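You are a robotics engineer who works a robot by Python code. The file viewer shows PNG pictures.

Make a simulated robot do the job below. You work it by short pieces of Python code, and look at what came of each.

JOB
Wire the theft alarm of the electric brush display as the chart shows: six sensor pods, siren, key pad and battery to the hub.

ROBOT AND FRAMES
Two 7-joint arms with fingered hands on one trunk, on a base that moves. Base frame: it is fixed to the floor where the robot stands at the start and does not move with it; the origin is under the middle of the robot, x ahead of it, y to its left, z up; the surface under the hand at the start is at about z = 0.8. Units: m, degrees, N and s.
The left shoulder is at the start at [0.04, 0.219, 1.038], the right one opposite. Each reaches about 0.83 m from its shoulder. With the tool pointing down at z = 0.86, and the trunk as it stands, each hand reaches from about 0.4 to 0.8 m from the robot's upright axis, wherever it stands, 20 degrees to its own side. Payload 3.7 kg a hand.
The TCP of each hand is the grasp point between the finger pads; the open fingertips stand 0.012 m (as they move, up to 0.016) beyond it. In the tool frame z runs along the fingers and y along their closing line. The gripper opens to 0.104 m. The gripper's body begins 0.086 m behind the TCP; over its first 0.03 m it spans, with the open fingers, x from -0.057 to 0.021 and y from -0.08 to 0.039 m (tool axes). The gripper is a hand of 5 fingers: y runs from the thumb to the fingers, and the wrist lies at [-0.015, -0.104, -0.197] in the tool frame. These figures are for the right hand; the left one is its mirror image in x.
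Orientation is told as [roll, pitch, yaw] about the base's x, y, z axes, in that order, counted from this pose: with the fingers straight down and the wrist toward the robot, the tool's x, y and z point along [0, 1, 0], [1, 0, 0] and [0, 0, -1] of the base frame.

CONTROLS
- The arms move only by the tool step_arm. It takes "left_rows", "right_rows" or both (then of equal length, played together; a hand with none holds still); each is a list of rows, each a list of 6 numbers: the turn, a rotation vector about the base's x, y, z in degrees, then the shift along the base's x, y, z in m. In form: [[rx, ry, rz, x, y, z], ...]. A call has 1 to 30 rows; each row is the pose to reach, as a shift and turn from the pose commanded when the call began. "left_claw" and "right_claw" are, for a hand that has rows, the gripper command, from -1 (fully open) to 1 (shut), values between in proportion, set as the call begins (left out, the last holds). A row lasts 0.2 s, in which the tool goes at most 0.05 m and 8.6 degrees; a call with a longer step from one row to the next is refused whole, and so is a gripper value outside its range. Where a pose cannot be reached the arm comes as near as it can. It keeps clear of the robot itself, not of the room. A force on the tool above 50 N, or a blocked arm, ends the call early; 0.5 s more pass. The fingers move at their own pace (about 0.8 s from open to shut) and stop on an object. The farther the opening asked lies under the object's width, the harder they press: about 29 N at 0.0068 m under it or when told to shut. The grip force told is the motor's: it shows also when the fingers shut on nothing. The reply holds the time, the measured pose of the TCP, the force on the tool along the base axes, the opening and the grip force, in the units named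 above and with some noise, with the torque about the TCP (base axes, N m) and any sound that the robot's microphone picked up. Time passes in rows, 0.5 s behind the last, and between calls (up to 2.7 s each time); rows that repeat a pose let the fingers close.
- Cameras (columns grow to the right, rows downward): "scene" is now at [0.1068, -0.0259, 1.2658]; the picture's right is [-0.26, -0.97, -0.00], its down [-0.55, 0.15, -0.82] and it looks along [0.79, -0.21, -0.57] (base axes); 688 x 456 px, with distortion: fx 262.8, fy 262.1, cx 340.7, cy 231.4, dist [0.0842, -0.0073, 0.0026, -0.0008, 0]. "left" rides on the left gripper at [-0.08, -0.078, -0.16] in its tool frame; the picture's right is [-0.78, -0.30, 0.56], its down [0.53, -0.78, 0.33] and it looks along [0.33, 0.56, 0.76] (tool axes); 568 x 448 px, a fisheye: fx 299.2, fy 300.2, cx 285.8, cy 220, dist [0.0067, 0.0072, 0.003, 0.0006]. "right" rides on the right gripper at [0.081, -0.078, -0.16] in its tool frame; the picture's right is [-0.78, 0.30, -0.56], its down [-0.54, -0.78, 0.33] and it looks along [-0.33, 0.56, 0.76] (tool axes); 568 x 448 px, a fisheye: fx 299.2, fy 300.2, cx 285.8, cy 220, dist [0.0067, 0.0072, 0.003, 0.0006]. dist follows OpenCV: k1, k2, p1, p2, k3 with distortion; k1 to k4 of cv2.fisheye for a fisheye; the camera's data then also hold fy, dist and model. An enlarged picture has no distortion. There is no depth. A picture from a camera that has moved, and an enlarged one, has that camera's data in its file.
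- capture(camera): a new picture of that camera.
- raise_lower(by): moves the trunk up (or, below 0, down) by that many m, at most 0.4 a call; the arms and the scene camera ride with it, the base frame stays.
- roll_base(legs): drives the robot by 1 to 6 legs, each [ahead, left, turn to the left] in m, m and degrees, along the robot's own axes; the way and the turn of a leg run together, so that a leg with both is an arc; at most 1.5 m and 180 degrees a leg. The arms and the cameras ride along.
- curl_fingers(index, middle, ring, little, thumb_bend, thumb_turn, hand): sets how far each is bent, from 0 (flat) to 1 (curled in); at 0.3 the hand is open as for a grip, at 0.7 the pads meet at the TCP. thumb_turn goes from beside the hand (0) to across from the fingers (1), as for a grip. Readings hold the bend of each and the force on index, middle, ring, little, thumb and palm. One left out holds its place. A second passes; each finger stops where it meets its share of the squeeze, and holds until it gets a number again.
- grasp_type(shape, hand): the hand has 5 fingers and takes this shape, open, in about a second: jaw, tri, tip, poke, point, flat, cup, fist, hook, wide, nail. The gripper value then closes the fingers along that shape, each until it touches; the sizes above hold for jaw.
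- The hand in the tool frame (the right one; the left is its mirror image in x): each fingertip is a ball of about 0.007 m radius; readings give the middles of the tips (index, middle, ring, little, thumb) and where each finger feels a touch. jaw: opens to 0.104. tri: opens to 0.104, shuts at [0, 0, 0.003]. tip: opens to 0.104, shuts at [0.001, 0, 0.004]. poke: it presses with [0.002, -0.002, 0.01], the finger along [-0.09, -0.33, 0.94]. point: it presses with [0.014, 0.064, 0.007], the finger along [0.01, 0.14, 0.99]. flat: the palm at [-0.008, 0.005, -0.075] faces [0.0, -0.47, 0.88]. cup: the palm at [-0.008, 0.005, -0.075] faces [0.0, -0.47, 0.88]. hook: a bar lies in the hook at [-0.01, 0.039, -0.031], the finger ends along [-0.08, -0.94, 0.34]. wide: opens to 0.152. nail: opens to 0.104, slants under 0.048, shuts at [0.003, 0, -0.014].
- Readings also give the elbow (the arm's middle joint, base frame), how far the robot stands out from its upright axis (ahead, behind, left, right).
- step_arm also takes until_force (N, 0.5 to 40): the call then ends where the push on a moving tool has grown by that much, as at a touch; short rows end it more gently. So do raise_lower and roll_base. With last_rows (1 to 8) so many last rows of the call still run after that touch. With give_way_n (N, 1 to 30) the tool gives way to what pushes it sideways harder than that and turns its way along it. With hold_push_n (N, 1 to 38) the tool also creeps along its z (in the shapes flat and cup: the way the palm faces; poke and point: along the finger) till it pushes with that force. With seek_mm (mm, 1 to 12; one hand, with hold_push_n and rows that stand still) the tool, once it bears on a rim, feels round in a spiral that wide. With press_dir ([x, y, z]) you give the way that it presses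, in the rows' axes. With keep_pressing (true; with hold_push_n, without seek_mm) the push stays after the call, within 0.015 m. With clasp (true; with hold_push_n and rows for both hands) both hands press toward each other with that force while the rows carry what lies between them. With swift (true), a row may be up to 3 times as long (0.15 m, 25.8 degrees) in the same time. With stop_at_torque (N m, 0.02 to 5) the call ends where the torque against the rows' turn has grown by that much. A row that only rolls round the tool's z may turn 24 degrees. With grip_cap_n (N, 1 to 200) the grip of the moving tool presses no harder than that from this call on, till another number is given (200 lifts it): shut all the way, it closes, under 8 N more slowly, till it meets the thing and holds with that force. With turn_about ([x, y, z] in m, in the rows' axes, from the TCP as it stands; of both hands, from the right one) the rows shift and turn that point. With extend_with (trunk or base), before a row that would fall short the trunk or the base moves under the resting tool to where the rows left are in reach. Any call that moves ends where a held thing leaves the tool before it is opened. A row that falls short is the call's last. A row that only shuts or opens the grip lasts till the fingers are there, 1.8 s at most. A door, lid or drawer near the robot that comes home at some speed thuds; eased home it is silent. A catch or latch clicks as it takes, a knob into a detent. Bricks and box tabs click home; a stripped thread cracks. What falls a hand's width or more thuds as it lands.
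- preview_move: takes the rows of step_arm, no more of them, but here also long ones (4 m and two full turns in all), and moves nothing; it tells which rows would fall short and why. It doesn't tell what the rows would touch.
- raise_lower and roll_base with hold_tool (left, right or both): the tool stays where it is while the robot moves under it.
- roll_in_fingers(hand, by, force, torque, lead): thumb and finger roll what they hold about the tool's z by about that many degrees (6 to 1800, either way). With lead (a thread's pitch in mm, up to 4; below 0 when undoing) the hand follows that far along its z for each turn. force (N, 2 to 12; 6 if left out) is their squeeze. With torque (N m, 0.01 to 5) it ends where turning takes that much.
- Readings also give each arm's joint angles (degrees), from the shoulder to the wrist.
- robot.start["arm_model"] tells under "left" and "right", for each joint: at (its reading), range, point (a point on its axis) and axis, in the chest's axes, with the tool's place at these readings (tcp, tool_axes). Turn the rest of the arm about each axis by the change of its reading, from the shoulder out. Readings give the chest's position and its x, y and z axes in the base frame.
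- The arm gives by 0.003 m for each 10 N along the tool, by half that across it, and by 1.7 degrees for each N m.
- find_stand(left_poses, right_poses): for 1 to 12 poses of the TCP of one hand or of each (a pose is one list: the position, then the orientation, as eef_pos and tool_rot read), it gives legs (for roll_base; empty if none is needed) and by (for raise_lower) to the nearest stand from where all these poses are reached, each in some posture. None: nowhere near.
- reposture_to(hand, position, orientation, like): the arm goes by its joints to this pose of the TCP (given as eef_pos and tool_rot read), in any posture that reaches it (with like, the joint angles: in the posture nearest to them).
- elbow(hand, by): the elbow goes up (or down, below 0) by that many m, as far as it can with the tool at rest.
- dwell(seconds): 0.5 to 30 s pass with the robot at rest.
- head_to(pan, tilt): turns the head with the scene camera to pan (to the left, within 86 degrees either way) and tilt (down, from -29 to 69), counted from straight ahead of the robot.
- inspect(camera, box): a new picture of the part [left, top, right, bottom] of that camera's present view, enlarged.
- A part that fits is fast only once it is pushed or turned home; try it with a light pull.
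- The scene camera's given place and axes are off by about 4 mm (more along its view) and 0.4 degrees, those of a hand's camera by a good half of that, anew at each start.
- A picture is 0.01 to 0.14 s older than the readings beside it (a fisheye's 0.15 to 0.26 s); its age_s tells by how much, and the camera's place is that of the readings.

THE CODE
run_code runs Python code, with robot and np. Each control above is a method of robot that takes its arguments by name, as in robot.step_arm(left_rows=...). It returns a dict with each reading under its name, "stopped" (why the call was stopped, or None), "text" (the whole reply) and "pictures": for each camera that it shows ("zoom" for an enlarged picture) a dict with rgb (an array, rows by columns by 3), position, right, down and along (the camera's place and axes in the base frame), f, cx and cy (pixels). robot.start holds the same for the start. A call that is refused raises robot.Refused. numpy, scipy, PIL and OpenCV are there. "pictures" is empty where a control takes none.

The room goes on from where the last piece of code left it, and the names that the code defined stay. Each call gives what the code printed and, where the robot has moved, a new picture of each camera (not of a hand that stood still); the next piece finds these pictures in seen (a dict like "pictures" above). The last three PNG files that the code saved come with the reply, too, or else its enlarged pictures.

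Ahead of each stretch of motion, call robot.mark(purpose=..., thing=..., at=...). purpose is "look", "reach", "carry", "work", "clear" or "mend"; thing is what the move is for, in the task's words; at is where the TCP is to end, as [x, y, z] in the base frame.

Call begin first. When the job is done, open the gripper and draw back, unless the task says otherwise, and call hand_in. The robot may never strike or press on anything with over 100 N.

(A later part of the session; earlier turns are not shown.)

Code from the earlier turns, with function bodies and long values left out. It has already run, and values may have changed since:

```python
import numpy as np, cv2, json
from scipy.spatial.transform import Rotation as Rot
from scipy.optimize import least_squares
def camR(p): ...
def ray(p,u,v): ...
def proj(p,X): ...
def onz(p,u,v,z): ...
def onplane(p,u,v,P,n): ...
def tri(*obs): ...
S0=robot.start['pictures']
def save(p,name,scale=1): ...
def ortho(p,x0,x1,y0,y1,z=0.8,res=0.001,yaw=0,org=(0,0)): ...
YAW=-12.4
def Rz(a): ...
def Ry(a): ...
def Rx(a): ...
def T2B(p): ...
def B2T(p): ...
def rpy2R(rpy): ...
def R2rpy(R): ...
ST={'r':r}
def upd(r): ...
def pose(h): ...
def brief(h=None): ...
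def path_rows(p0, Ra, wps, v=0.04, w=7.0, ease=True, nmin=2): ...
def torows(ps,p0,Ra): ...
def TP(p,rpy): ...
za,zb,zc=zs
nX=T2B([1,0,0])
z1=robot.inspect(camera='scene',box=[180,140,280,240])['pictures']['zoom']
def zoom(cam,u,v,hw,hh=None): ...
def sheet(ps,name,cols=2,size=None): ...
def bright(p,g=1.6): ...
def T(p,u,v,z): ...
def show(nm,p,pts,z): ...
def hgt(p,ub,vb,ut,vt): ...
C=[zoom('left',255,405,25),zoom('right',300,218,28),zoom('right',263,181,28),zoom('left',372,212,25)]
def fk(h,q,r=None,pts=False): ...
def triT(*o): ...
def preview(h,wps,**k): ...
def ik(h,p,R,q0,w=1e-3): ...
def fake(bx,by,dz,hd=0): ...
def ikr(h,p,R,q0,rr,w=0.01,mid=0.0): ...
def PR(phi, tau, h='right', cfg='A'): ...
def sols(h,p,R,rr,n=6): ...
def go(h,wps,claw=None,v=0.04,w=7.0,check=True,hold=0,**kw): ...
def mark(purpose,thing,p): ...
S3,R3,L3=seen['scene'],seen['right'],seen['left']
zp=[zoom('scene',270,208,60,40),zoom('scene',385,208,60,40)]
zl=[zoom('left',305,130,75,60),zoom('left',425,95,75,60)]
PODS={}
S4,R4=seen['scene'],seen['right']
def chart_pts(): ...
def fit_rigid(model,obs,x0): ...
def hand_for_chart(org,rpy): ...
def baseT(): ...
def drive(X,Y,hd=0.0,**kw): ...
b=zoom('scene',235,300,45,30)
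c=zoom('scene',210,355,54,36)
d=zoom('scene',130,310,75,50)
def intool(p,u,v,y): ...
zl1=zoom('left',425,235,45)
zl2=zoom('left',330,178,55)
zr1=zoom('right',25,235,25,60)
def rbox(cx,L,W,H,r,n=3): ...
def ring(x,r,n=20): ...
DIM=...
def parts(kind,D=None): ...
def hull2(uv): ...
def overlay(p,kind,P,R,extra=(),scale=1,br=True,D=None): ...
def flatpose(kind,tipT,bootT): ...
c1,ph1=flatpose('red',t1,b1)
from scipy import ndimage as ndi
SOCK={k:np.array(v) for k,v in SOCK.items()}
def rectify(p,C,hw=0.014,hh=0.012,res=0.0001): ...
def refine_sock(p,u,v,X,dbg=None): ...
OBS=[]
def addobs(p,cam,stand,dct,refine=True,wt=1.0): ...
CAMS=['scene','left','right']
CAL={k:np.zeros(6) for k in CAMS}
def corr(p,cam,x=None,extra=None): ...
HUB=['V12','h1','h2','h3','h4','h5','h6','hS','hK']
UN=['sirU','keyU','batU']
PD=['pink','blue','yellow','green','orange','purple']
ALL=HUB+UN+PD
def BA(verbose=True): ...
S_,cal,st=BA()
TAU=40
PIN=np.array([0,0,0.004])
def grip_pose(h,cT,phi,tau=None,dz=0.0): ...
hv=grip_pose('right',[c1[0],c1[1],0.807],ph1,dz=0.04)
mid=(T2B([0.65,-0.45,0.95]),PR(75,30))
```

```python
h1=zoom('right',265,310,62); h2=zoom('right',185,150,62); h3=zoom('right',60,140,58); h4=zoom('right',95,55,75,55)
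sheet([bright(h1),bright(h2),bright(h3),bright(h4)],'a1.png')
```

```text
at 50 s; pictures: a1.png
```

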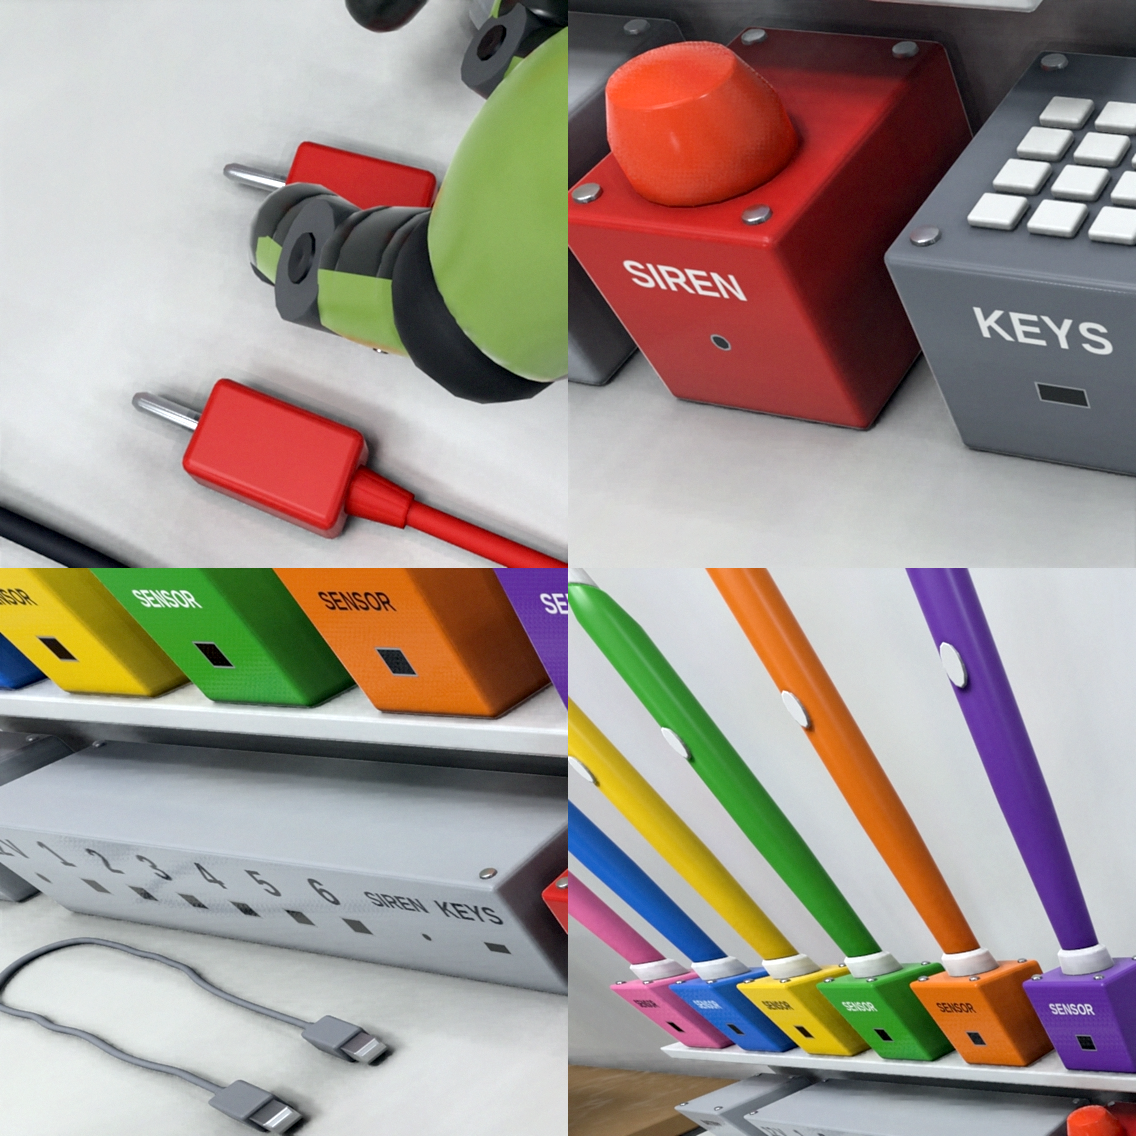

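```python
OBS=[o for o in OBS if o[6]==1.0]
addobs(h2,'right',2,dict(sirU=(152,342),keyU=(495,394)))
addobs(h3,'right',2,dict(yellow=(56,81),green=(215,87),orange=(396,93),hK=(496,379),h6=(358,358),h5=(298,349),h4=(244,341),h3=(193,333)))
addobs(h4,'right',2,dict(purple=(518,474),orange=(408,471),green=(315,467),yellow=(236,463)))
S_,cal,st=BA()
for k in ALL: SOCK[k]=S_[k]
for i,k in enumerate(CAMS): CAL[k]=cal[i]
def TT(*o): return triT(*[(corr(p,cam),u,v) for p,cam,u,v in o])
print(TT((b,'scene',159,412),(zl1,'left',183,150),(zr1,'right',91,362),(h1,'right',223,170)))
print(TT((c,'scene',349,152),(zl1,'left',247,241),(zr1,'right',103,500),(h1,'right',132,398)))
print(TT((c,'scene',494,93),(zl1,'left',389,196),(zr1,'right',336,474),(h1,'right',410,511)))
```

```text
sirU [4.  3.8]; keyU [13.   5.3]; 
yellow [13.3  9.5]; green [12.9  9. ]; orange [13.3  9.3]; hK [13.3  5.7]; h6 [13.3  9.1]; h5 [13.2  9.2]; h4 [12.7  8.5]; h3 [13.3  9.3]; 
purple [12.6  8.8]; orange [13.   9.2]; green [12.5  8.7]; yellow [12.9  9.4]; 
rms 0.23236023305684167 max 0.7432264146054877
{'V12': 0.2455, 'h1': 0.1965, 'h2': 0.1544, 'h3': 0.1124, 'h4': 0.0704, 'h5': 0.0286, 'h6': -0.0135, 'hS': -0.0615, 'hK': -0.1076, 'sirU': -0.1946, 'keyU': -0.2995, 'batU': 0.3701, 'pink': 0.3457, 'blue': 0.2357, 'yellow': 0.1256, 'green': 0.0156, 'orange': -0.0944, 'purple': -0.2044}
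[ 0.7733  0.8282  0.8323  0.9394 -0.0037] [0.0022 0.0022 0.0018 0.0019 0.0027]
[[ 1.6  -2.01  5.79 -0.06 -0.51  0.32]
 [ 0.46  0.15  0.06 -0.06  0.21 -0.12]
 [ 0.28  0.01 -3.53 -0.09  0.12  0.01]]
[[1.91 2.39 2.29 0.17 0.14 0.1 ]
 [1.52 1.6  2.1  0.12 0.1  0.11]
 [1.46 1.56 2.06 0.17 0.12 0.13]]
[[ 0.19 -0.15 -0.02]
 [ 0.25 -0.18  0.  ]
 [-0.44  0.33  0.01]]
[0.09 0.09 0.29 0.07 0.05 0.02]
(array([ 0.6704, -0.3545,  0.8062]), array([0.0011, 0.0011, 0.0012, 0.0012]))
(array([ 0.6259, -0.3537,  0.8063]), array([0.0005, 0.0006, 0.0011, 0.0011]))
(array([ 0.6213, -0.406 ,  0.8067]), array([0.0009, 0.0004, 0.0014, 0.001 ]))
at 50 s; pictures: none, as the robot has not moved
```

```python
def outline(p,kind,P,R,D=None,step=4.0,use=(0,1,2)):
    prt=parts(kind,D); uvs=[proj(p,pt@R.T+P) for pt in prt]; hs=[hull2(uv) for uv in uvs]
    polys=[uv[h].astype('float32') for uv,h in zip(uvs,hs)]
    cl=R.T@(np.array(p['position'])-P); L=(D or DIM[kind])['L']
    out=[]
    for i in use:
        uv,h=uvs[i],hs[i]; cen=polys[i].mean(0); acc=0
        for a_,b_ in zip(h,np.roll(h,-1)):
            ln=np.linalg.norm(uv[b_]-uv[a_])
            if ln<1e-6: continue
            n=np.array([uv[b_][1]-uv[a_][1],uv[a_][0]-uv[b_][0]])/ln
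            if n@(uv[a_]-cen)<0: n=-n
            t=acc
            while t<ln:
                f_=t/ln; q=uv[a_]*(1-f_)+uv[b_]*f_; t+=step
                if any(j!=i and cv2.pointPolygonTest(polys[j],(float(q[0]),float(q[1])),True)>-2 for j in range(3)): continue
                out.append((i,a_,b_,f_,q,n))
            acc=t-ln
    return out
def edge_search(img,q,n,rad):
    ts=np.arange(-rad,rad+0.01,0.5); tg=np.array([-n[1],n[0]])
    pts=q[None,None]+ts[:,None,None]*n+np.array([-1.5,0,1.5])[None,:,None]*tg
    if pts.min()<1 or pts[...,0].max()>img.shape[1]-2 or pts[...,1].max()>img.shape[0]-2: return None
    v=cv2.remap(img,pts[...,0].astype('float32'),pts[...,1].astype('float32'),cv2.INTER_LINEAR).mean(1)
    g_=np.linalg.norm(v[3:]-v[:-3],axis=1); tm=(ts[3:]+ts[:-3])/2
    sc=g_*np.exp(-0.5*(tm/(0.8*rad))**2); k=sc.argmax()
    if k==0 or k==len(sc)-1: return None
    dd=g_[k-1]-2*g_[k]+g_[k+1]; off=0.5*(g_[k-1]-g_[k+1])/dd if dd<0 else 0
    return tm[k]+np.clip(off,-1,1)*0.5,g_[k]
def fit_plug(views,kind,mk,x0,prior=None,rads=(12,8,5,3,3),masks=None,use=(0,1,2),gmin=5,vw=None):
    # mk(x,iv)->(P,R,D) for view iv
    imgs=[cv2.GaussianBlur(np.asarray(v['rgb']).astype('float32'),(0,0),0.8) for v in views]
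    x=np.array(x0,float)
    for rad in rads:
        M=[]
        for iv,v in enumerate(views):
            P,R,D=mk(x,iv); m=[]
            for i,a_,b_,f_,q,n in outline(v,kind,P,R,D,use=use):
                if masks and masks[iv] is not None and masks[iv](q): continue
                e=edge_search(imgs[iv],q,n,rad)
                if e and e[1]>gmin: m.append((i,a_,b_,f_,q+n*e[0],n,min(1,e[1]/15)))
            M.append(m)
        def f(x):
            out=[]
            for iv,(v,m) in enumerate(zip(views,M)):
                if not m: continue
                P,R,D=mk(x,iv); prt=parts(kind,D)
                X=np.array([prt[i][a_]*(1-f_)+prt[i][b_]*f_ for i,a_,b_,f_,_,_,_ in m])
                uv=np.atleast_2d(proj(v,X@R.T+P))
                out+=list(((uv-np.array([k[4] for k in m]))*np.array([k[5] for k in m])).sum(1)*np.array([k[6] for k in m])*(vw[iv] if vw else 1))
            if prior is not None: out+=list(prior(x))
            return np.array(out)
        s_=least_squares(f,x,loss='cauchy',f_scale=max(0.7,rad/5),diff_step=None,x_scale=1.0); x=s_.x
    return x,np.median(np.abs(s_.fun)),[len(m) for m in M]
views=[corr(h1,'right'),corr(c,'scene'),corr(zl1,'left'),corr(zr1,'right')]
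c2,ph2=flatpose('red',np.array([0.6259,-0.3537,0]),np.array([0.6213,-0.406,0]))
def mk(x,iv):
    D=dict(L=x[4]/1e3,W=x[5]/1e3,H=x[6]/1e3,tl=x[7]/1e3,tr=x[8]/1e3); o=np.zeros(2) if iv==0 else x[9+2*(iv-1):11+2*(iv-1)]
    return T2B(np.array([x[0]+o[0],x[1]+o[1],x[2]])/1e3),Rz(YAW+x[3]),D
x0=np.r_[c2[:2]*1e3,806,ph2,27,16,11,14,1.75,np.zeros(6)]
x,e,n=fit_plug(views,'red',mk,x0,prior=lambda x:np.r_[(x[2]-806)*1,x[9:]*0.3],rads=(14,10,6,4,3)); print(x,e,n)
sheet([overlay(v,'red',*mk(x,i)[:2],D=mk(x,i)[2]) for i,v in enumerate(views)],'a1.png')
```

```text
[ 623.08   -381.4387  810.1328   85.0381   27.3235   15.5612   12.943    14.1711    0.6776   -1.3285   -0.3703   -1.0823    1.8671    0.166    -3.2412] 0.2234413351015825 [186, 95, 89, 128]
at 50 s; pictures: a1.png
```

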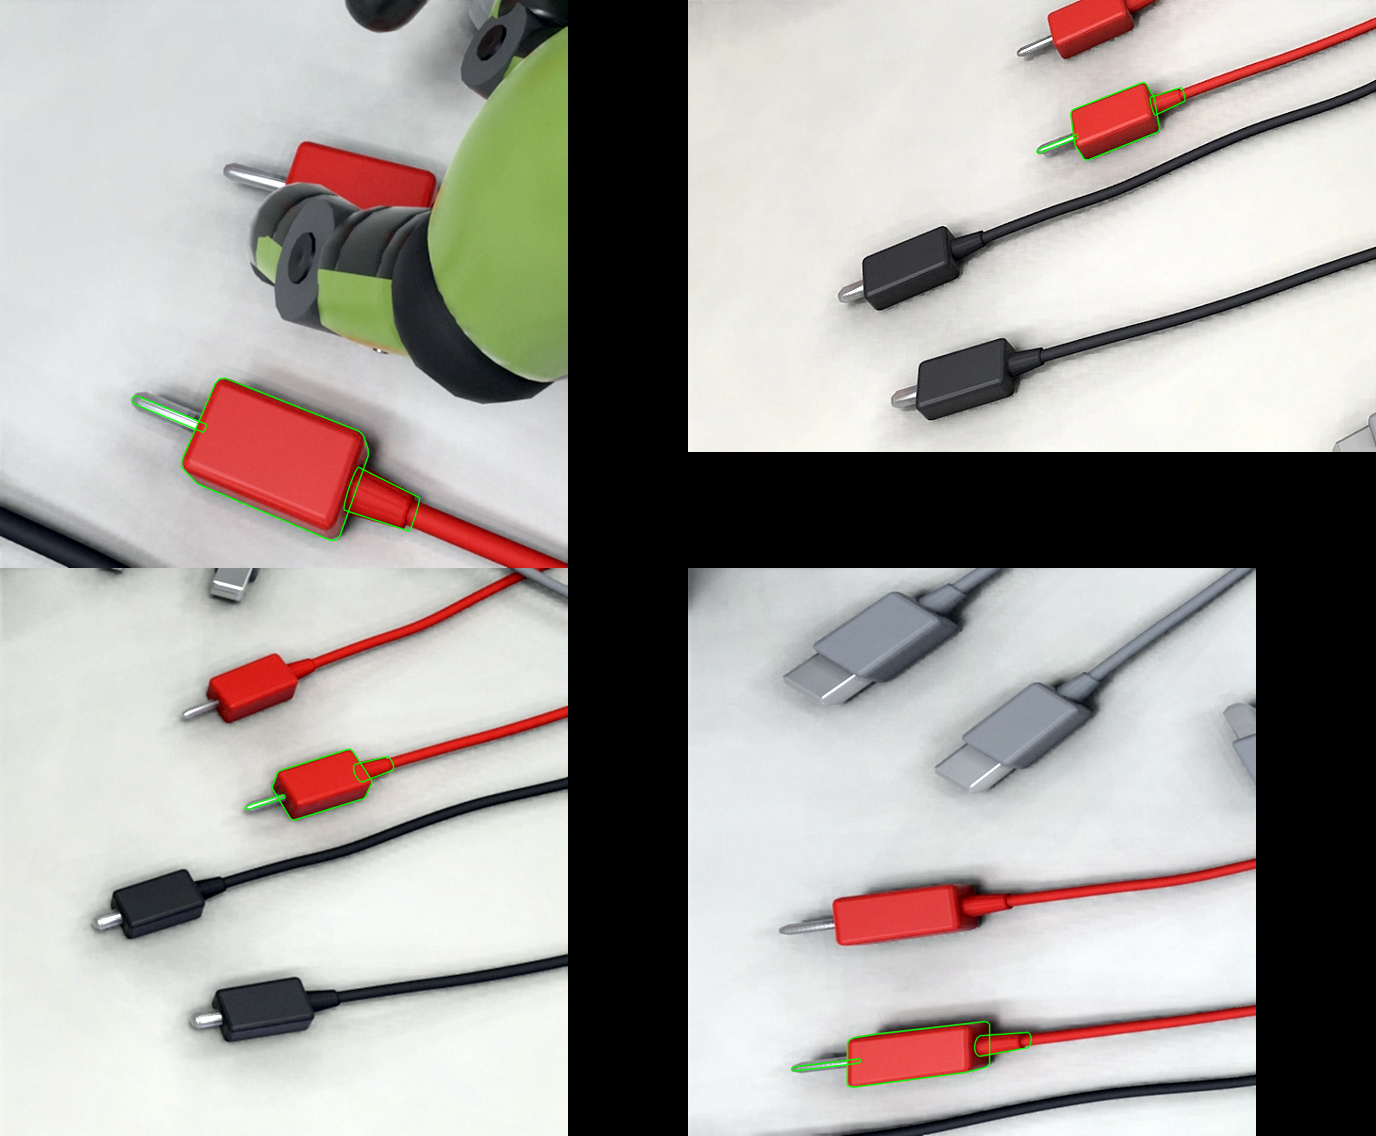

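```python
def parts(kind,D=None):
    D=D or DIM[kind]; L=D['L']; x0=L/2; x1=x0+D['tl']
    body=RB0*1.0; body=RBS*np.array([L/2-RBr,D['W']/2-RBr,D['H']/2-RBr])+RB0*RBr
    if 'tr' in D:
        r=D['tr']; tip=np.vstack([ring(x0,r),ring(x1-r*1.2,r),ring(x1-r*0.4,r*0.7),ring(x1,r*0.3)])
    else:
        w,h=D['tw']/2,D['th']/2; ch=D.get('ch',0.0012); cl=D.get('cl',0.0025); cw=D.get('cw',ch)
        tip=np.array([[x,sy*(w-k2),sz*(h-k)] for x,k,k2 in((x0,0,0),(x1-cl,0,0),(x1,ch,cw)) for sy in(-1,1) for sz in(-1,1)])
    boot=np.vstack([ring(-x0,0.0035),ring(-x0-0.010,0.0025)])
    return [body,tip,boot]
RBr=0.0015
_d=[np.array([np.cos(a)*np.cos(e),np.sin(a)*np.cos(e),np.sin(e)]) for a in np.linspace(0,np.pi/2,3) for e in np.linspace(0,np.pi/2,3)]
RBS=np.array([[sx,sy,sz] for sx in(-1,1) for sy in(-1,1) for sz in(-1,1) for _ in _d],float); RB0=RBS*np.array(_d*8)
def mk(x,iv):
    D=dict(L=x[4]/1e3,W=x[5]/1e3,H=x[6]/1e3,tl=.014,tr=.00175); o=np.zeros(2) if iv==0 else x[7+2*(iv-1):9+2*(iv-1)]
    return T2B(np.array([x[0]+o[0],x[1]+o[1],x[2]])/1e3),Rz(YAW+x[3]),D
x,e,n=fit_plug(views,'red',mk,np.r_[c2[:2]*1e3,806,ph2,28,16,12,np.zeros(6)],prior=lambda x:np.r_[(x[2]-806.5)*10,x[7:]*0.1],rads=(14,10,6,4,3),use=(0,2)); print(x,e,n)
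DIM['red']=dict(L=.028,W=.016,H=.013,tl=.014,tr=.00175)
ZT=0.8
def fit_flat(views,kind,c0,phi0,masks=None,rads=(16,10,6,4,3),use=(0,1,2)):
    H=DIM[kind]['H']
    def mk(x,iv):
        o=np.zeros(2) if iv==0 else x[3+2*(iv-1):5+2*(iv-1)]
        return T2B([(x[0]+o[0])/1e3,(x[1]+o[1])/1e3,ZT+H/2]),Rz(YAW+x[2]),None
    x,e,n=fit_plug(views,kind,mk,np.r_[c0[0]*1e3,c0[1]*1e3,phi0,np.zeros(2*(len(views)-1))],prior=lambda x:x[3:]*0.5,rads=rads,masks=masks,use=use)
    print('flat fit',x.round(2),round(e,2),n)
    return np.array([x[0]/1e3,x[1]/1e3,ZT+H/2]),x[2],[overlay(v,kind,*mk(x,i)[:2]) for i,v in enumerate(views)]
c1,ph1,ims=fit_flat([corr(h1,'right'),corr(b,'scene'),corr(zl1,'left')],'red',[0.670,-0.3825],89,masks=[lambda q:(q[1]>180 and q[0]<340) or q[1]>203 or q[0]>432,None,None],use=(0,2))
sheet(ims,'a1.png',cols=3)
```

```text
[ 623.6575 -380.7071  806.5174   84.8415   27.8669   15.8895   12.8922    0.472    -0.6634   -0.2667   -0.625    -0.4143   -2.4292] 0.17800176399612383 [147, 71, 72, 103]
flat fit [ 670.6  -381.62   89.89    0.15   -0.69   -0.61   -0.61] 0.31 [42, 84, 65]
at 50 s; pictures: none, as the robot has not moved
```

```python
CMD={}
def goc(h,wps,**kw):
    r=go(h,wps,**kw); return r
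gp=grip_pose('right',[c1[0],c1[1],0.807],ph1,dz=-0.003); g1=grip_pose('right',[c1[0],c1[1],0.807],ph1,dz=0.012)
p0,Ra=pose('right')
rows=torows([grip_pose('right',[c1[0],c1[1],0.807],ph1,dz=z_) for z_ in (0.025,0.012,0.006,0.003,0.001,-0.001,-0.003)],p0,Ra)
mark('reach','red siren lead',gp[0])
r=upd(robot.step_arm(right_rows=rows,until_force=2.5)); brief('right')
def pinch(h): p,R=pose(h); return B2T(p+R@PIN)
print(pinch('right'),r.get('right_touch'))
h5=zoom('right',270,275,50); save(h5,'a1.png')
```

```text
right T [ 0.6723 -0.3846  0.8116] rpyT [40.  0.  0.] F [-0.1  0.9 -0.6] w 0.0311 g 0.1 ff [0.1, 0.0, 0.0, 0.0, 0.3, 0.0] 
   q [66.8, 24.2, -102.2, 82.3, 20.8, -25.0, 116.3] elbowT [ 0.433 -0.751  1.076]
stopped stopped in row 7 (right hand): the force on the tool changed by as much as was asked; the commanded pose now lies on the row's line, as far along as the tool got t 52.6 []
[ 0.6723 -0.382   0.8085] [None, None, None, None, [-0.0058, -0.0247, 0.0107]]
at 53 s; pictures: scene, right, a1.png
```

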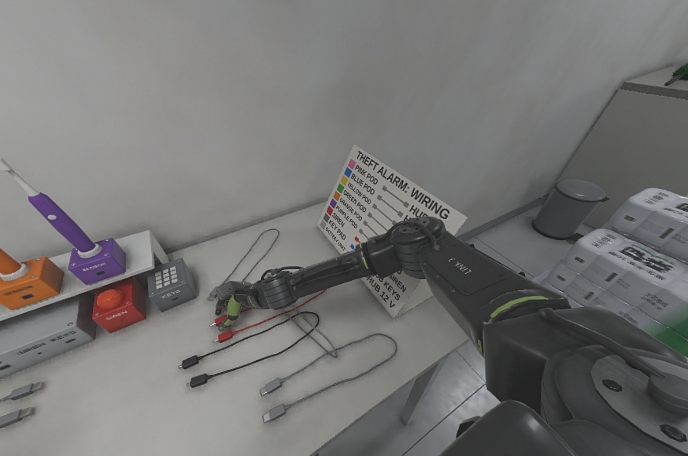

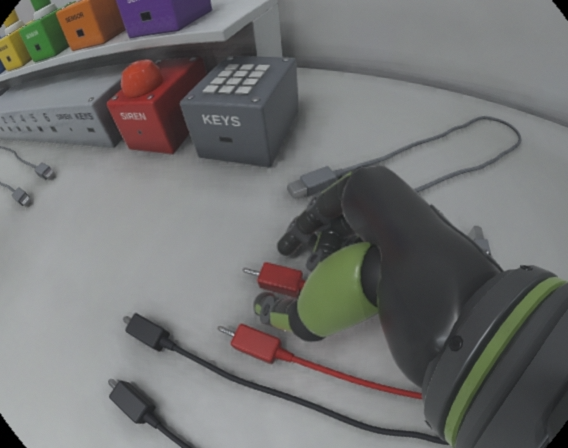

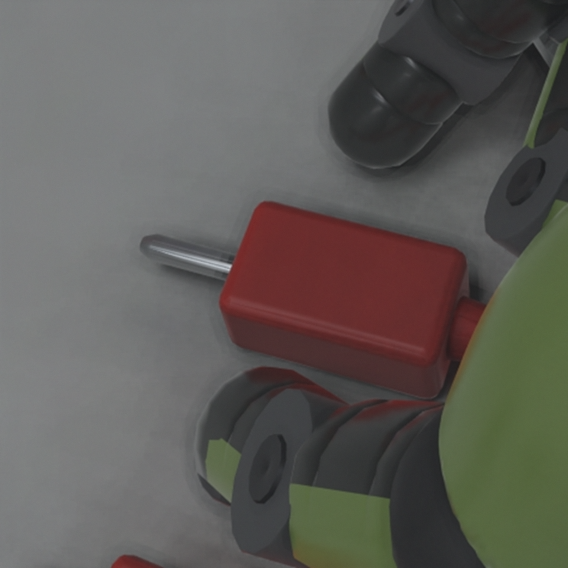

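```python
cc,pp,ims=fit_flat([corr(h5,'right')],'red',c1,ph1,masks=[lambda q:q[0]>470],use=(0,))
def rel(h,P,R):
    p,Rh=pose(h); return Rh.T@(P-p),Rh.T@R
print('in tool',rel('right',T2B(cc),Rz(YAW+pp))[0])
r=upd(robot.step_arm(right_rows=[[0,0,0,0,0,0.0003]]*2,right_claw=1.0)); brief('right'); print(r['right_fingertips'],r['right_touch'])
h6=zoom('right',270,275,50); PG=pose('right')
p0,Ra=pose('right'); mark('carry','red siren lead',p0+[0,0,0.04])
go('right',[(p0+[0,0,0.04],Ra)],v=0.015); brief('right')
h7=zoom('right',270,275,50); h8=zoom('scene',222,300,30,20); h9=zoom('left',425,185,30)
sheet([bright(h6),bright(h7),bright(h8),bright(h9)],'a1.png')
```

```text
flat fit [ 670.32 -383.41   89.39] 0.2 [105]
in tool [-0.0024 -0.002   0.0047]
right T [ 0.6709 -0.3839  0.8117] rpyT [40.  0.  0.] F [-1.   0.6 -0.2] w 0.0123 g 13.4 ff [12.1, 0.0, 0.1, 0.0, 12.1, 0.1] 
   q [66.7, 24.3, -102.1, 82.4, 20.6, -25.0, 116.3] elbowT [ 0.434 -0.755  1.079]
stopped None t 54.5 []
[[0.0024, 0.0106, 0.0031], [-0.009, -0.0033, -0.0547], [-0.0251, -0.0067, -0.0616], [-0.0366, -0.0067, -0.067], [-0.0004, -0.0151, 0.0024]] [[0.0012, 0.0054, 0.0034], None, None, None, [0.0012, -0.01, 0.0024]]
right T [ 0.6699 -0.3832  0.8511] rpyT [40.   0.  -0.1] F [ 0.1 -0.5  0.3] w 0.0128 g 12.7 ff [12.4, 0.1, 0.0, 0.1, 12.3, 0.0] 
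   q [71.6, 26.4, -102.4, 88.2, 26.0, -28.5, 114.5] elbowT [ 0.439 -0.766  1.104]
stopped None t 56.0 []
at 56 s; pictures: scene, right, a1.png
```

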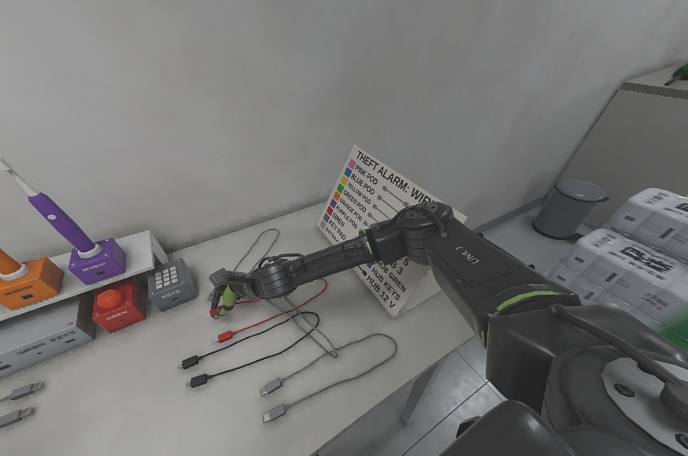

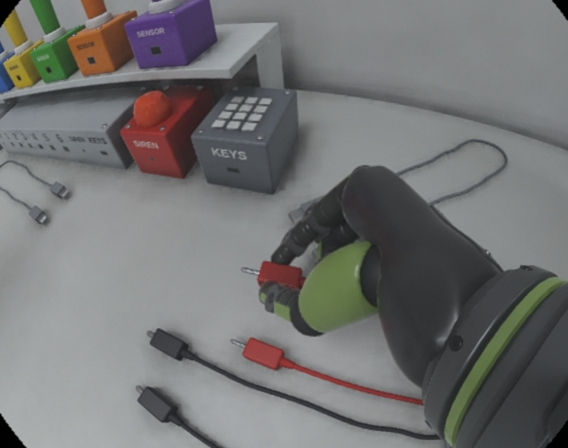

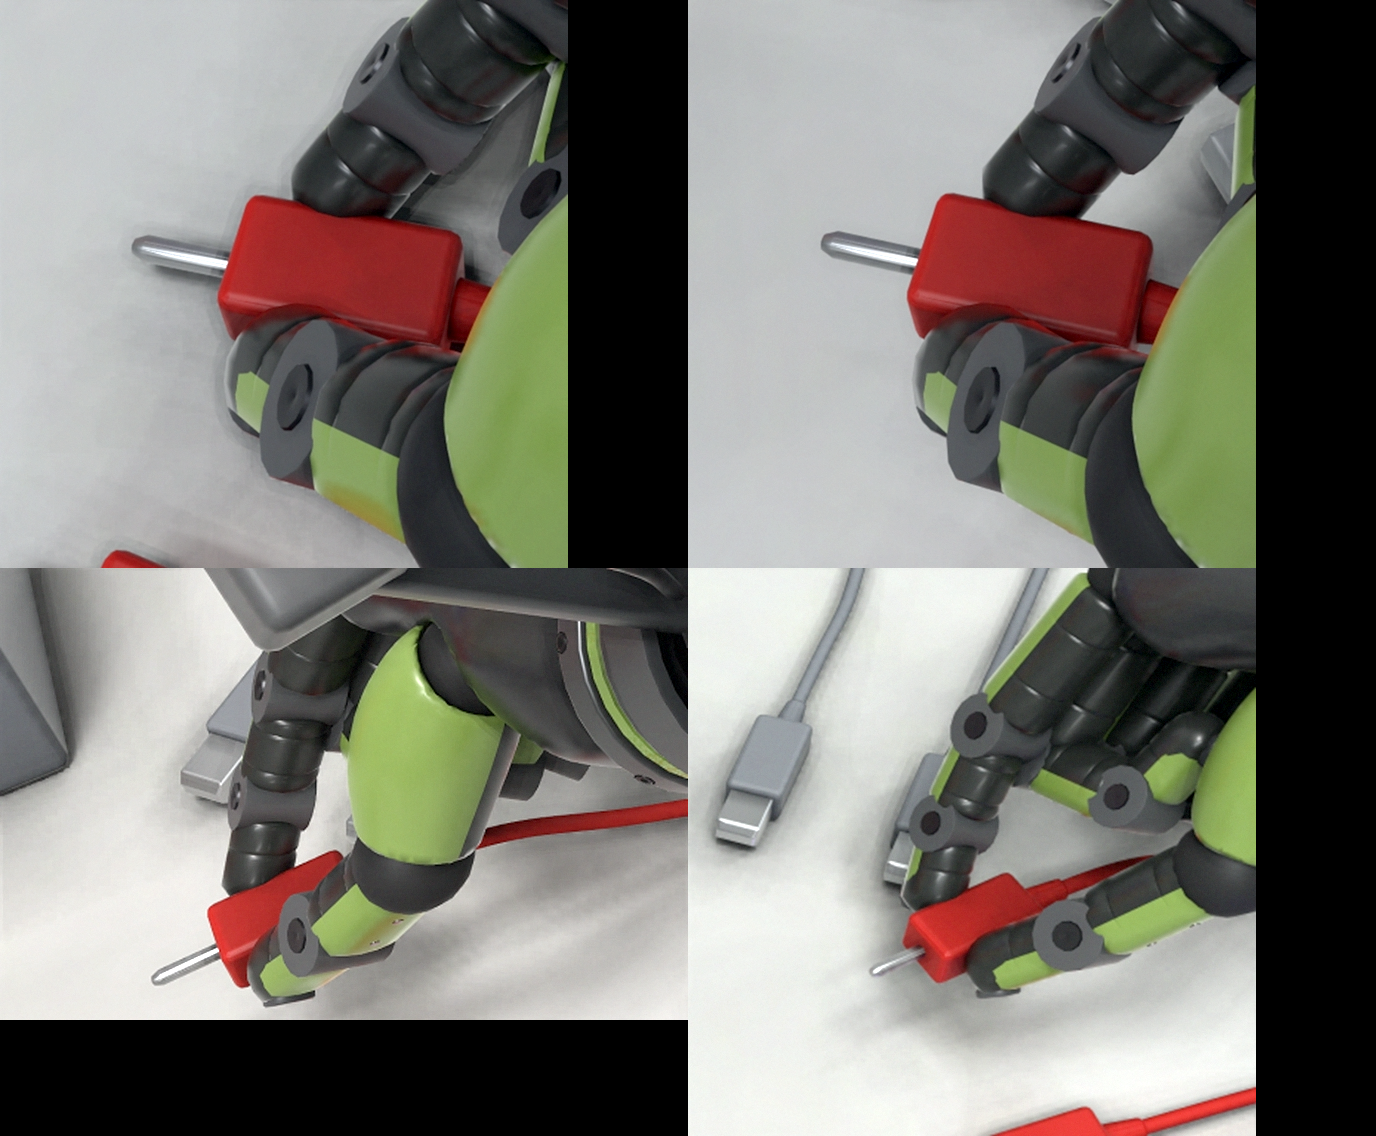

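```python
def edge_search(img,q,n,rad,outer=False):
    ts=np.arange(-rad,rad+0.01,0.5); tg=np.array([-n[1],n[0]])
    pts=q[None,None]+ts[:,None,None]*n+np.array([-1.5,0,1.5])[None,:,None]*tg
    if pts.min()<1 or pts[...,0].max()>img.shape[1]-2 or pts[...,1].max()>img.shape[0]-2: return None
    v=cv2.remap(img,pts[...,0].astype('float32'),pts[...,1].astype('float32'),cv2.INTER_LINEAR).mean(1)
    g_=np.linalg.norm(v[3:]-v[:-3],axis=1); tm=(ts[3:]+ts[:-3])/2
    sc=g_*np.exp(-0.5*(tm/(0.8*rad))**2); k=sc.argmax()
    if outer:
        pk=[j for j in range(1,len(g_)-1) if g_[j]>=g_[j-1] and g_[j]>=g_[j+1] and g_[j]>max(9,0.22*g_.max())]
        if pk: k=pk[-1]
    if k==0 or k==len(sc)-1: return None
    dd=g_[k-1]-2*g_[k]+g_[k+1]; off=0.5*(g_[k-1]-g_[k+1])/dd if dd<0 else 0
    return tm[k]+np.clip(off,-1,1)*0.5,g_[k]
def fit_plug(views,kind,mk,x0,prior=None,rads=(12,8,5,3,3),masks=None,use=(0,1,2),gmin=5,vw=None,kps=None):
    imgs=[cv2.GaussianBlur(np.asarray(v['rgb']).astype('float32'),(0,0),0.8) for v in views]
    x=np.array(x0,float)
    for rad in rads:
        M=[]
        for iv,v in enumerate(views):
            P,R,D=mk(x,iv); m=[]
            for i,a_,b_,f_,q,n in outline(v,kind,P,R,D,use=use):
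                if masks and masks[iv] is not None and masks[iv](q): continue
                e=edge_search(imgs[iv],q,n,rad,outer=(i==1))
                if e and e[1]>gmin: m.append((i,a_,b_,f_,q+n*e[0],n,min(1,e[1]/15)))
            M.append(m)
        def f(x):
            out=[]
            for iv,(v,m) in enumerate(zip(views,M)):
                if not m: continue
                P,R,D=mk(x,iv); prt=parts(kind,D)
                X=np.array([prt[i][a_]*(1-f_)+prt[i][b_]*f_ for i,a_,b_,f_,_,_,_ in m])
                uv=np.atleast_2d(proj(v,X@R.T+P))
                out+=list(((uv-np.array([k[4] for k in m]))*np.array([k[5] for k in m])).sum(1)*np.array([k[6] for k in m])*(vw[iv] if vw else 1))
            if prior is not None: out+=list(prior(x))
            return np.array(out)
        s_=least_squares(f,x,loss='cauchy',f_scale=max(0.7,rad/5)); x=s_.x
    fit_plug.sd=np.sqrt(np.diag(np.linalg.pinv(s_.jac.T@s_.jac)))
    return x,np.median(np.abs(s_.fun)),[len(m) for m in M]
def topoly(p,pts): return np.array([[(u-p['cx'])/p['f'],(v-p['cy'])/p['f']] for u,v in pts],'float32')
THUMB={'right':topoly(h7,[(218,345),(246,308),(322,295),(350,328),(440,340),(495,252),(568,190),(900,190),(900,900),(218,900)])}
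def thumbmask(h,p):
    poly=THUMB[h]
    return lambda q: cv2.pointPolygonTest(poly,(float((q[0]-p['cx'])/p['f']),float((q[1]-p['cy'])/p['f'])),False)>=0
def gripframe(h):
    # axes: x along the nominal plug, z up, at the pinch point; as rotation from tool axes
    return PR(0,TAU,h).T@Rz(YAW)
def inhand_pose(h,x,hp=None):
    p,R=hp or pose(h); G=R@gripframe(h)
    return p+R@PIN+G@(np.array(x[:3])/1e3),G@Rot.from_euler('xyz',x[3:6],degrees=True).as_matrix()
def fit_hand(h,kind,views,x0,sig=(3,2,1.0,3,5,5),hp=None,masks=None,rads=(14,10,6,4,3),xp=None,use=(0,1,2)):
    xp=np.array(x0 if xp is None else xp,float)
    def mk(x,iv):
        P,R=inhand_pose(h,x,hp)
        if iv>0: P=P+camR(views[iv])[:,:2]@x[6+2*(iv-1):8+2*(iv-1)]/1e3
        return P,R,None
    masks=masks or [thumbmask(h,views[0])]+[None]*(len(views)-1)
    x,e,n=fit_plug(views,kind,mk,np.r_[x0,np.zeros(2*(len(views)-1))],prior=lambda x:np.r_[(x[:6]-xp)/np.array(sig),x[6:]*0.5],rads=rads,masks=masks,use=use)
    D=DIM[kind]; tip=x[:3]+Rot.from_euler('xyz',x[3:6],degrees=True).as_matrix()[:,0]*(D['L']/2+D['tl'])*1e3
    print('in hand',x.round(2),'tip',tip.round(2),'res',round(e,2),n,'sd',fit_plug.sd[:6].round(2))
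    return x[:6],[overlay(v,kind,*mk(x,i)[:2]) for i,v in enumerate(views)]
xa,i1=fit_hand('right','red',[corr(h6,'right')],[-1,2,-2,0,0,0],hp=PG,sig=(10,10,10,10,10,10))
xb,i2=fit_hand('right','red',[corr(h7,'right')],[-1,2,-2,0,0,0],sig=(10,10,10,10,10,10))
xc,i3=fit_hand('right','red',[corr(h7,'right'),corr(h8,'scene'),corr(h9,'left')],xb,sig=(10,10,10,10,10,10),masks=[thumbmask('right',h7),lambda q:q[0]>250 and q[1]>290+(330-q[0])*0.6,lambda q:q[0]>275 and q[1]>335])
sheet(i1+i3,'a1.png')
```

```text
in hand [-4.61  4.97  7.81  3.1   2.1   2.38] tip [23.35  6.14  6.78] res 0.25 [93] sd [0.16 0.47 0.91 2.77 1.27 0.77]
in hand [-3.21 -2.44 -5.09 -0.23 -3.47  3.25] tip [24.7  -0.85 -3.4 ] res 0.31 [132] sd [0.19 0.28 0.58 1.69 0.6  0.29]
in hand [-3.38 -2.44 -4.53 -0.48 -2.39  3.43 -1.91  0.23  0.78 -0.94] tip [24.55 -0.76 -3.36] res 0.28 [128, 91, 83] sd [0.17 0.24 0.52 0.96 0.36 0.22]
at 56 s; pictures: a1.png
```

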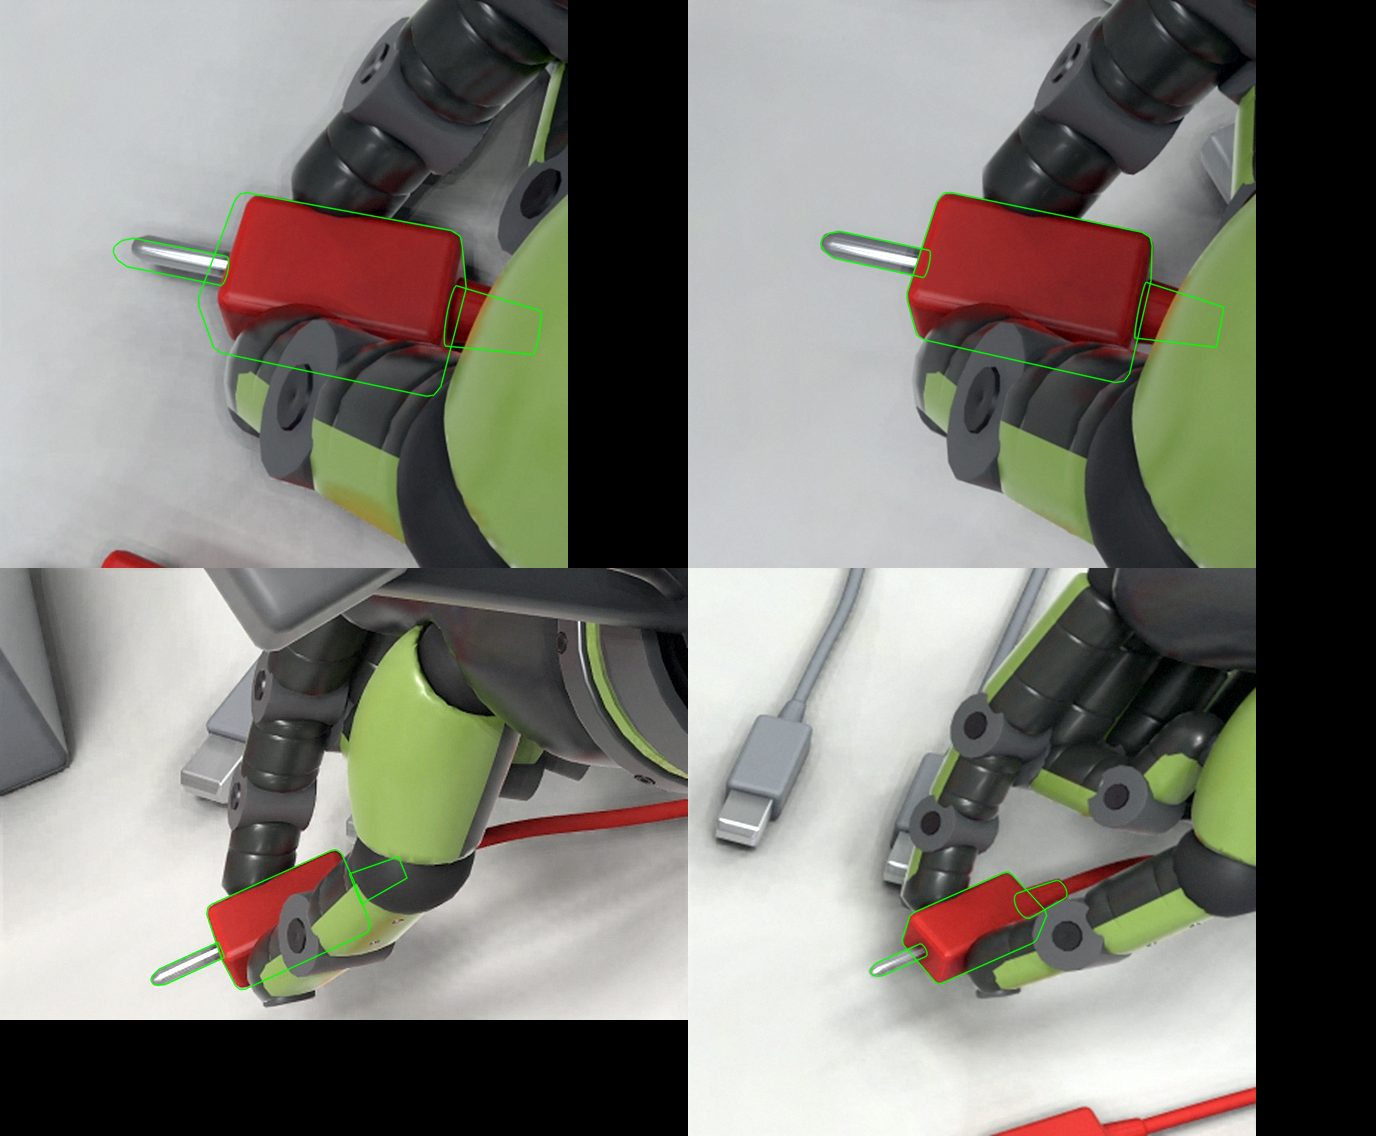

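```python
def mount(p,hp): return hp[1].T@(np.array(p['position'])-hp[0]),hp[1].T@camR(p)
s0=robot.start
for h in ('left','right'):
    m=mount(S0[h],(np.array(s0[h+'_eef_pos']),rpy2R(s0[h+'_tool_rot']))); print(h,m[0],m[1].T.ravel())
print(mount(seen['right'],pose('right'))[0],mount(h7,pose('right'))[0],mount(h6,PG)[0])
for p in (h5,h6,h7): print(B2T(p['position']))
for i in range(4):
    r=robot.capture(camera='right'); print(B2T(r['pictures']['right']['position']),r.get('right_eef_pos'),r.get('right_tool_rot'))
print(r.keys())
```

```text
left [-0.0818 -0.0792 -0.16  ] [-0.7768 -0.2979  0.5548  0.5353 -0.7764  0.3327  0.3317  0.5554  0.7625]
right [ 0.0796 -0.0779 -0.1603] [-0.7754  0.2975 -0.557  -0.5361 -0.7763  0.3316 -0.3337  0.5557  0.7615]
[ 0.0802 -0.0762 -0.1613] [ 0.0802 -0.0762 -0.1613] [ 0.0807 -0.0772 -0.1603]
[ 0.5938 -0.4247  0.9867]
[ 0.5936 -0.4251  0.9864]
[ 0.5937 -0.4253  1.0262]
[ 0.5937 -0.4252  1.0262] None None
[ 0.5937 -0.4252  1.0262] None None
[ 0.5937 -0.4252  1.0262] None None
[ 0.5937 -0.4252  1.0262] None None
dict_keys(['stopped', 'text', 'taken', 'pictures'])
at 56 s; pictures: none, as the robot has not moved
```

```python
def orth(M):
    U,_,Vt=np.linalg.svd(M); return U@Vt
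MR={'right':orth(np.array([[-0.7761,0.2977,-0.5559],[-0.5357,-0.7763,0.3322],[-0.3327,0.5556,0.762]]).T),
    'left':orth(np.array([[-0.7761,-0.2977,0.5559],[0.5357,-0.7763,0.3322],[0.3327,0.5556,0.762]]).T)}
MT={'right':np.array([0.0806,-0.078,-0.1603]),'left':np.array([-0.0806,-0.078,-0.1603])}
def hp_of(p,h):
    R=orth(camR(p))@MR[h].T; return np.array(p['position'])-R@MT[h],R
PC={}
def upd(r):
    if 'left_eef_pos' in r: ST['r']=r; PC.clear()
    return r
def pose(h):
    if h not in PC: PC[h]=hp_of(robot.capture(camera=h)['pictures'][h],h)
    return PC[h][0].copy(),PC[h][1].copy()
brief('right')
print('pinch z at grip',B2T(hp_of(h6,'right')[0]+hp_of(h6,'right')[1]@PIN))
xa,i1=fit_hand('right','red',[corr(h6,'right')],xb,hp=hp_of(h6,'right'),sig=(10,10,10,10,10,10))
xb,i2=fit_hand('right','red',[corr(h7,'right')],xb,sig=(10,10,10,10,10,10))
xc,i3=fit_hand('right','red',[corr(h7,'right'),corr(h8,'scene'),corr(h9,'left')],xb,sig=(10,10,10,10,10,10),masks=[thumbmask('right',h7),lambda q:q[0]>250 and q[1]>290+(330-q[0])*0.6,lambda q:q[0]>275 and q[1]>335])
x5,i5=fit_hand('right','red',[corr(h5,'right')],[-3,0,-3,0,0,0],hp=hp_of(h5,'right'),sig=(10,10,10,10,10,10),masks=[lambda q:q[0]>470],use=(0,))
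sheet(i1+i5,'a1.png')
```

```text
right T [ 0.6715 -0.3845  0.8514] rpyT [39.9  0.1 -0.1] F [ 0.1 -0.5  0.3] w 0.0128 g 12.7 ff [12.4, 0.1, 0.0, 0.1, 12.3, 0.0] 
   q [71.6, 26.4, -102.4, 88.2, 26.0, -28.5, 114.5] elbowT [ 0.439 -0.766  1.104]
stopped None t 56.0 []
pinch z at grip [ 0.6717 -0.3819  0.8086]
in hand [ -0.1   -3.96 -10.28 -14.49   7.7   -0.84] tip [ 27.65  -4.37 -14.04] res 0.48 [102] sd [0.18 0.29 0.6  1.08 0.75 0.4 ]
in hand [-2.12 -0.71 -4.6  -0.48 -2.6   3.45] tip [25.8   0.98 -3.33] res 0.19 [129] sd [0.14 0.2  0.44 1.28 0.49 0.26]
in hand [-2.05 -0.82 -4.84 -0.57 -2.53  3.43 -1.91  0.23  0.78 -0.94] tip [25.87  0.85 -3.6 ] res 0.28 [128, 91, 83] sd [0.17 0.25 0.53 0.97 0.36 0.22]
in hand [-4.65  3.6   1.48 -4.92  3.44 -2.15] tip [23.28  2.55 -0.19] res 0.15 [145] sd [0.12 0.18 0.4  0.63 1.16 0.52]
at 56 s; pictures: a1.png
```

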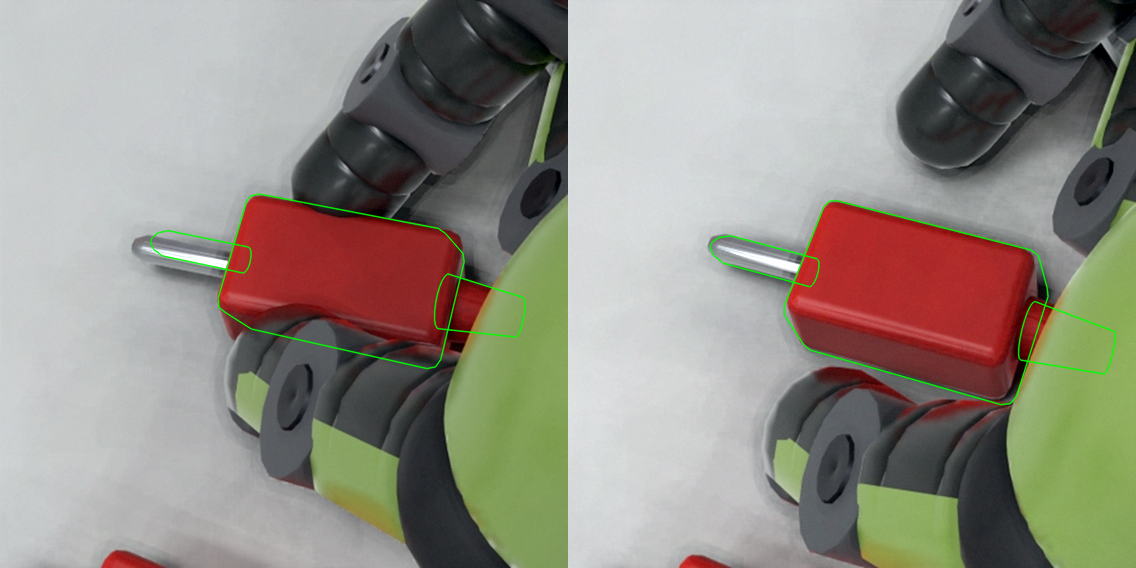

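```python
def plug_target(h,kind,xh,sock,gap,off=(0,0,0),ang=(0,0,0)):
    # tool pose that puts the plug's tip 'gap' in front of the socket's mouth, axis along the socket's
    D=DIM[kind]; Rp=Rz(YAW+0.2)@Rot.from_euler('xyz',ang,degrees=True).as_matrix()
    tip=T2B(np.array(sock)+off)-Rp[:,0]*gap; P=tip-Rp[:,0]*(D['L']/2+D['tl'])
    G=Rp@Rot.from_euler('xyz',xh[3:6],degrees=True).as_matrix().T; R=G@gripframe(h).T
    return P-G@(np.array(xh[:3])/1e3)-R@PIN,R
xh=np.array([-2.6,0.2,-2.4,-0.5,-2.5,3.4])
tg=plug_target('right','red',xh,SOCK['sirU'],0.012)
mark('carry','red siren lead',tg[0])
drive(0.14,0.0,hold_tool='right'); brief('right')
p0,Ra=pose('right')
wps=[(T2B([0.675,-0.27,0.87]),PR(35,TAU)),plug_target('right','red',xh,SOCK['sirU'],0.04,off=(0,0,0.006)),tg]
print(robot.preview_move(right_rows=torows(path_rows(p0,Ra,wps),p0,Ra))['text'])
```

```text
base [ 0.136  -0.0029 -0.4   ] None
right T [ 0.6697 -0.3846  0.852 ] rpyT [40.  -0.  -0.2] F [0.6 0.7 0. ] w 0.0127 g 13.0 ff [11.8, 0.0, 0.0, 0.0, 11.8, 0.0] 
   q [95.2, 57.9, -147.8, 67.3, 28.2, 34.8, 115.2] elbowT [ 0.356 -0.483  1.199]
stopped None t 65.3 []
every row is in reach
right fingertips at the last pose, as now bent (base frame): [[0.675, -0.357, 0.836], [0.635, -0.334, 0.88], [0.618, -0.327, 0.875], [0.606, -0.323, 0.872], [0.682, -0.333, 0.836]]
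at 65 s; pictures: scene, left
```

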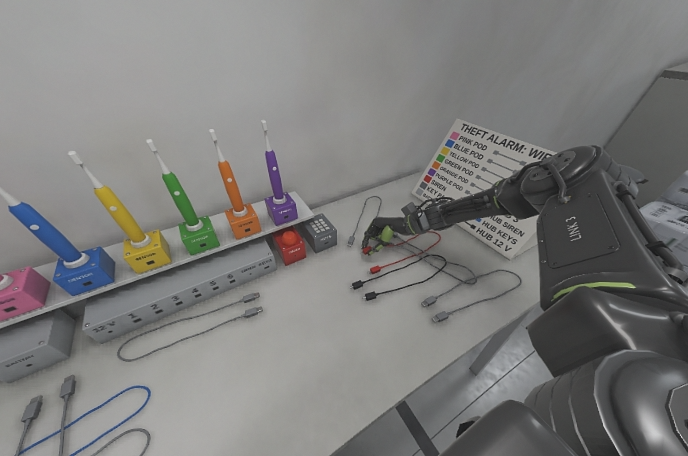

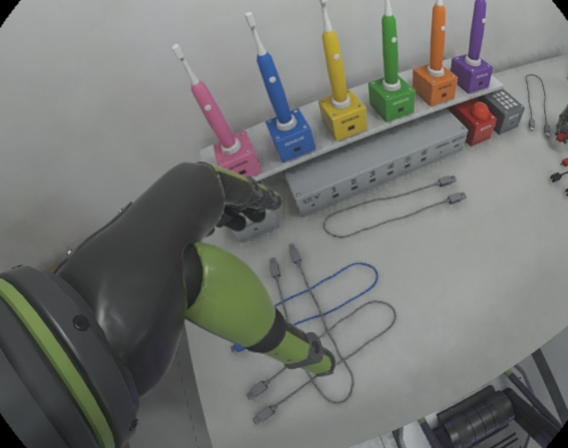

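```python
go('right',wps,v=0.035); brief('right')
def tipzoom(h,hw=48): 
    return zoom(h,255 if h=='right' else 317,272,hw)
k1=tipzoom('right'); k2=zoom('right',215,255,90)
sheet([bright(k1),bright(k2)],'a1.png')
```

```text
right T [ 0.7337 -0.1945  0.837 ] rpyT [ 37.3   0.5 -93.2] F [-0.6 -0.2 -0.8] w 0.0116 g 13.1 ff [12.2, 0.1, 0.0, 0.0, 12.3, 0.0] 
   q [53.5, 20.2, -74.2, 78.7, 8.4, -101.0, 158.6] elbowT [ 0.426 -0.314  1.026]
stopped None t 69.0 []
at 70 s; pictures: scene, right, a1.png
```

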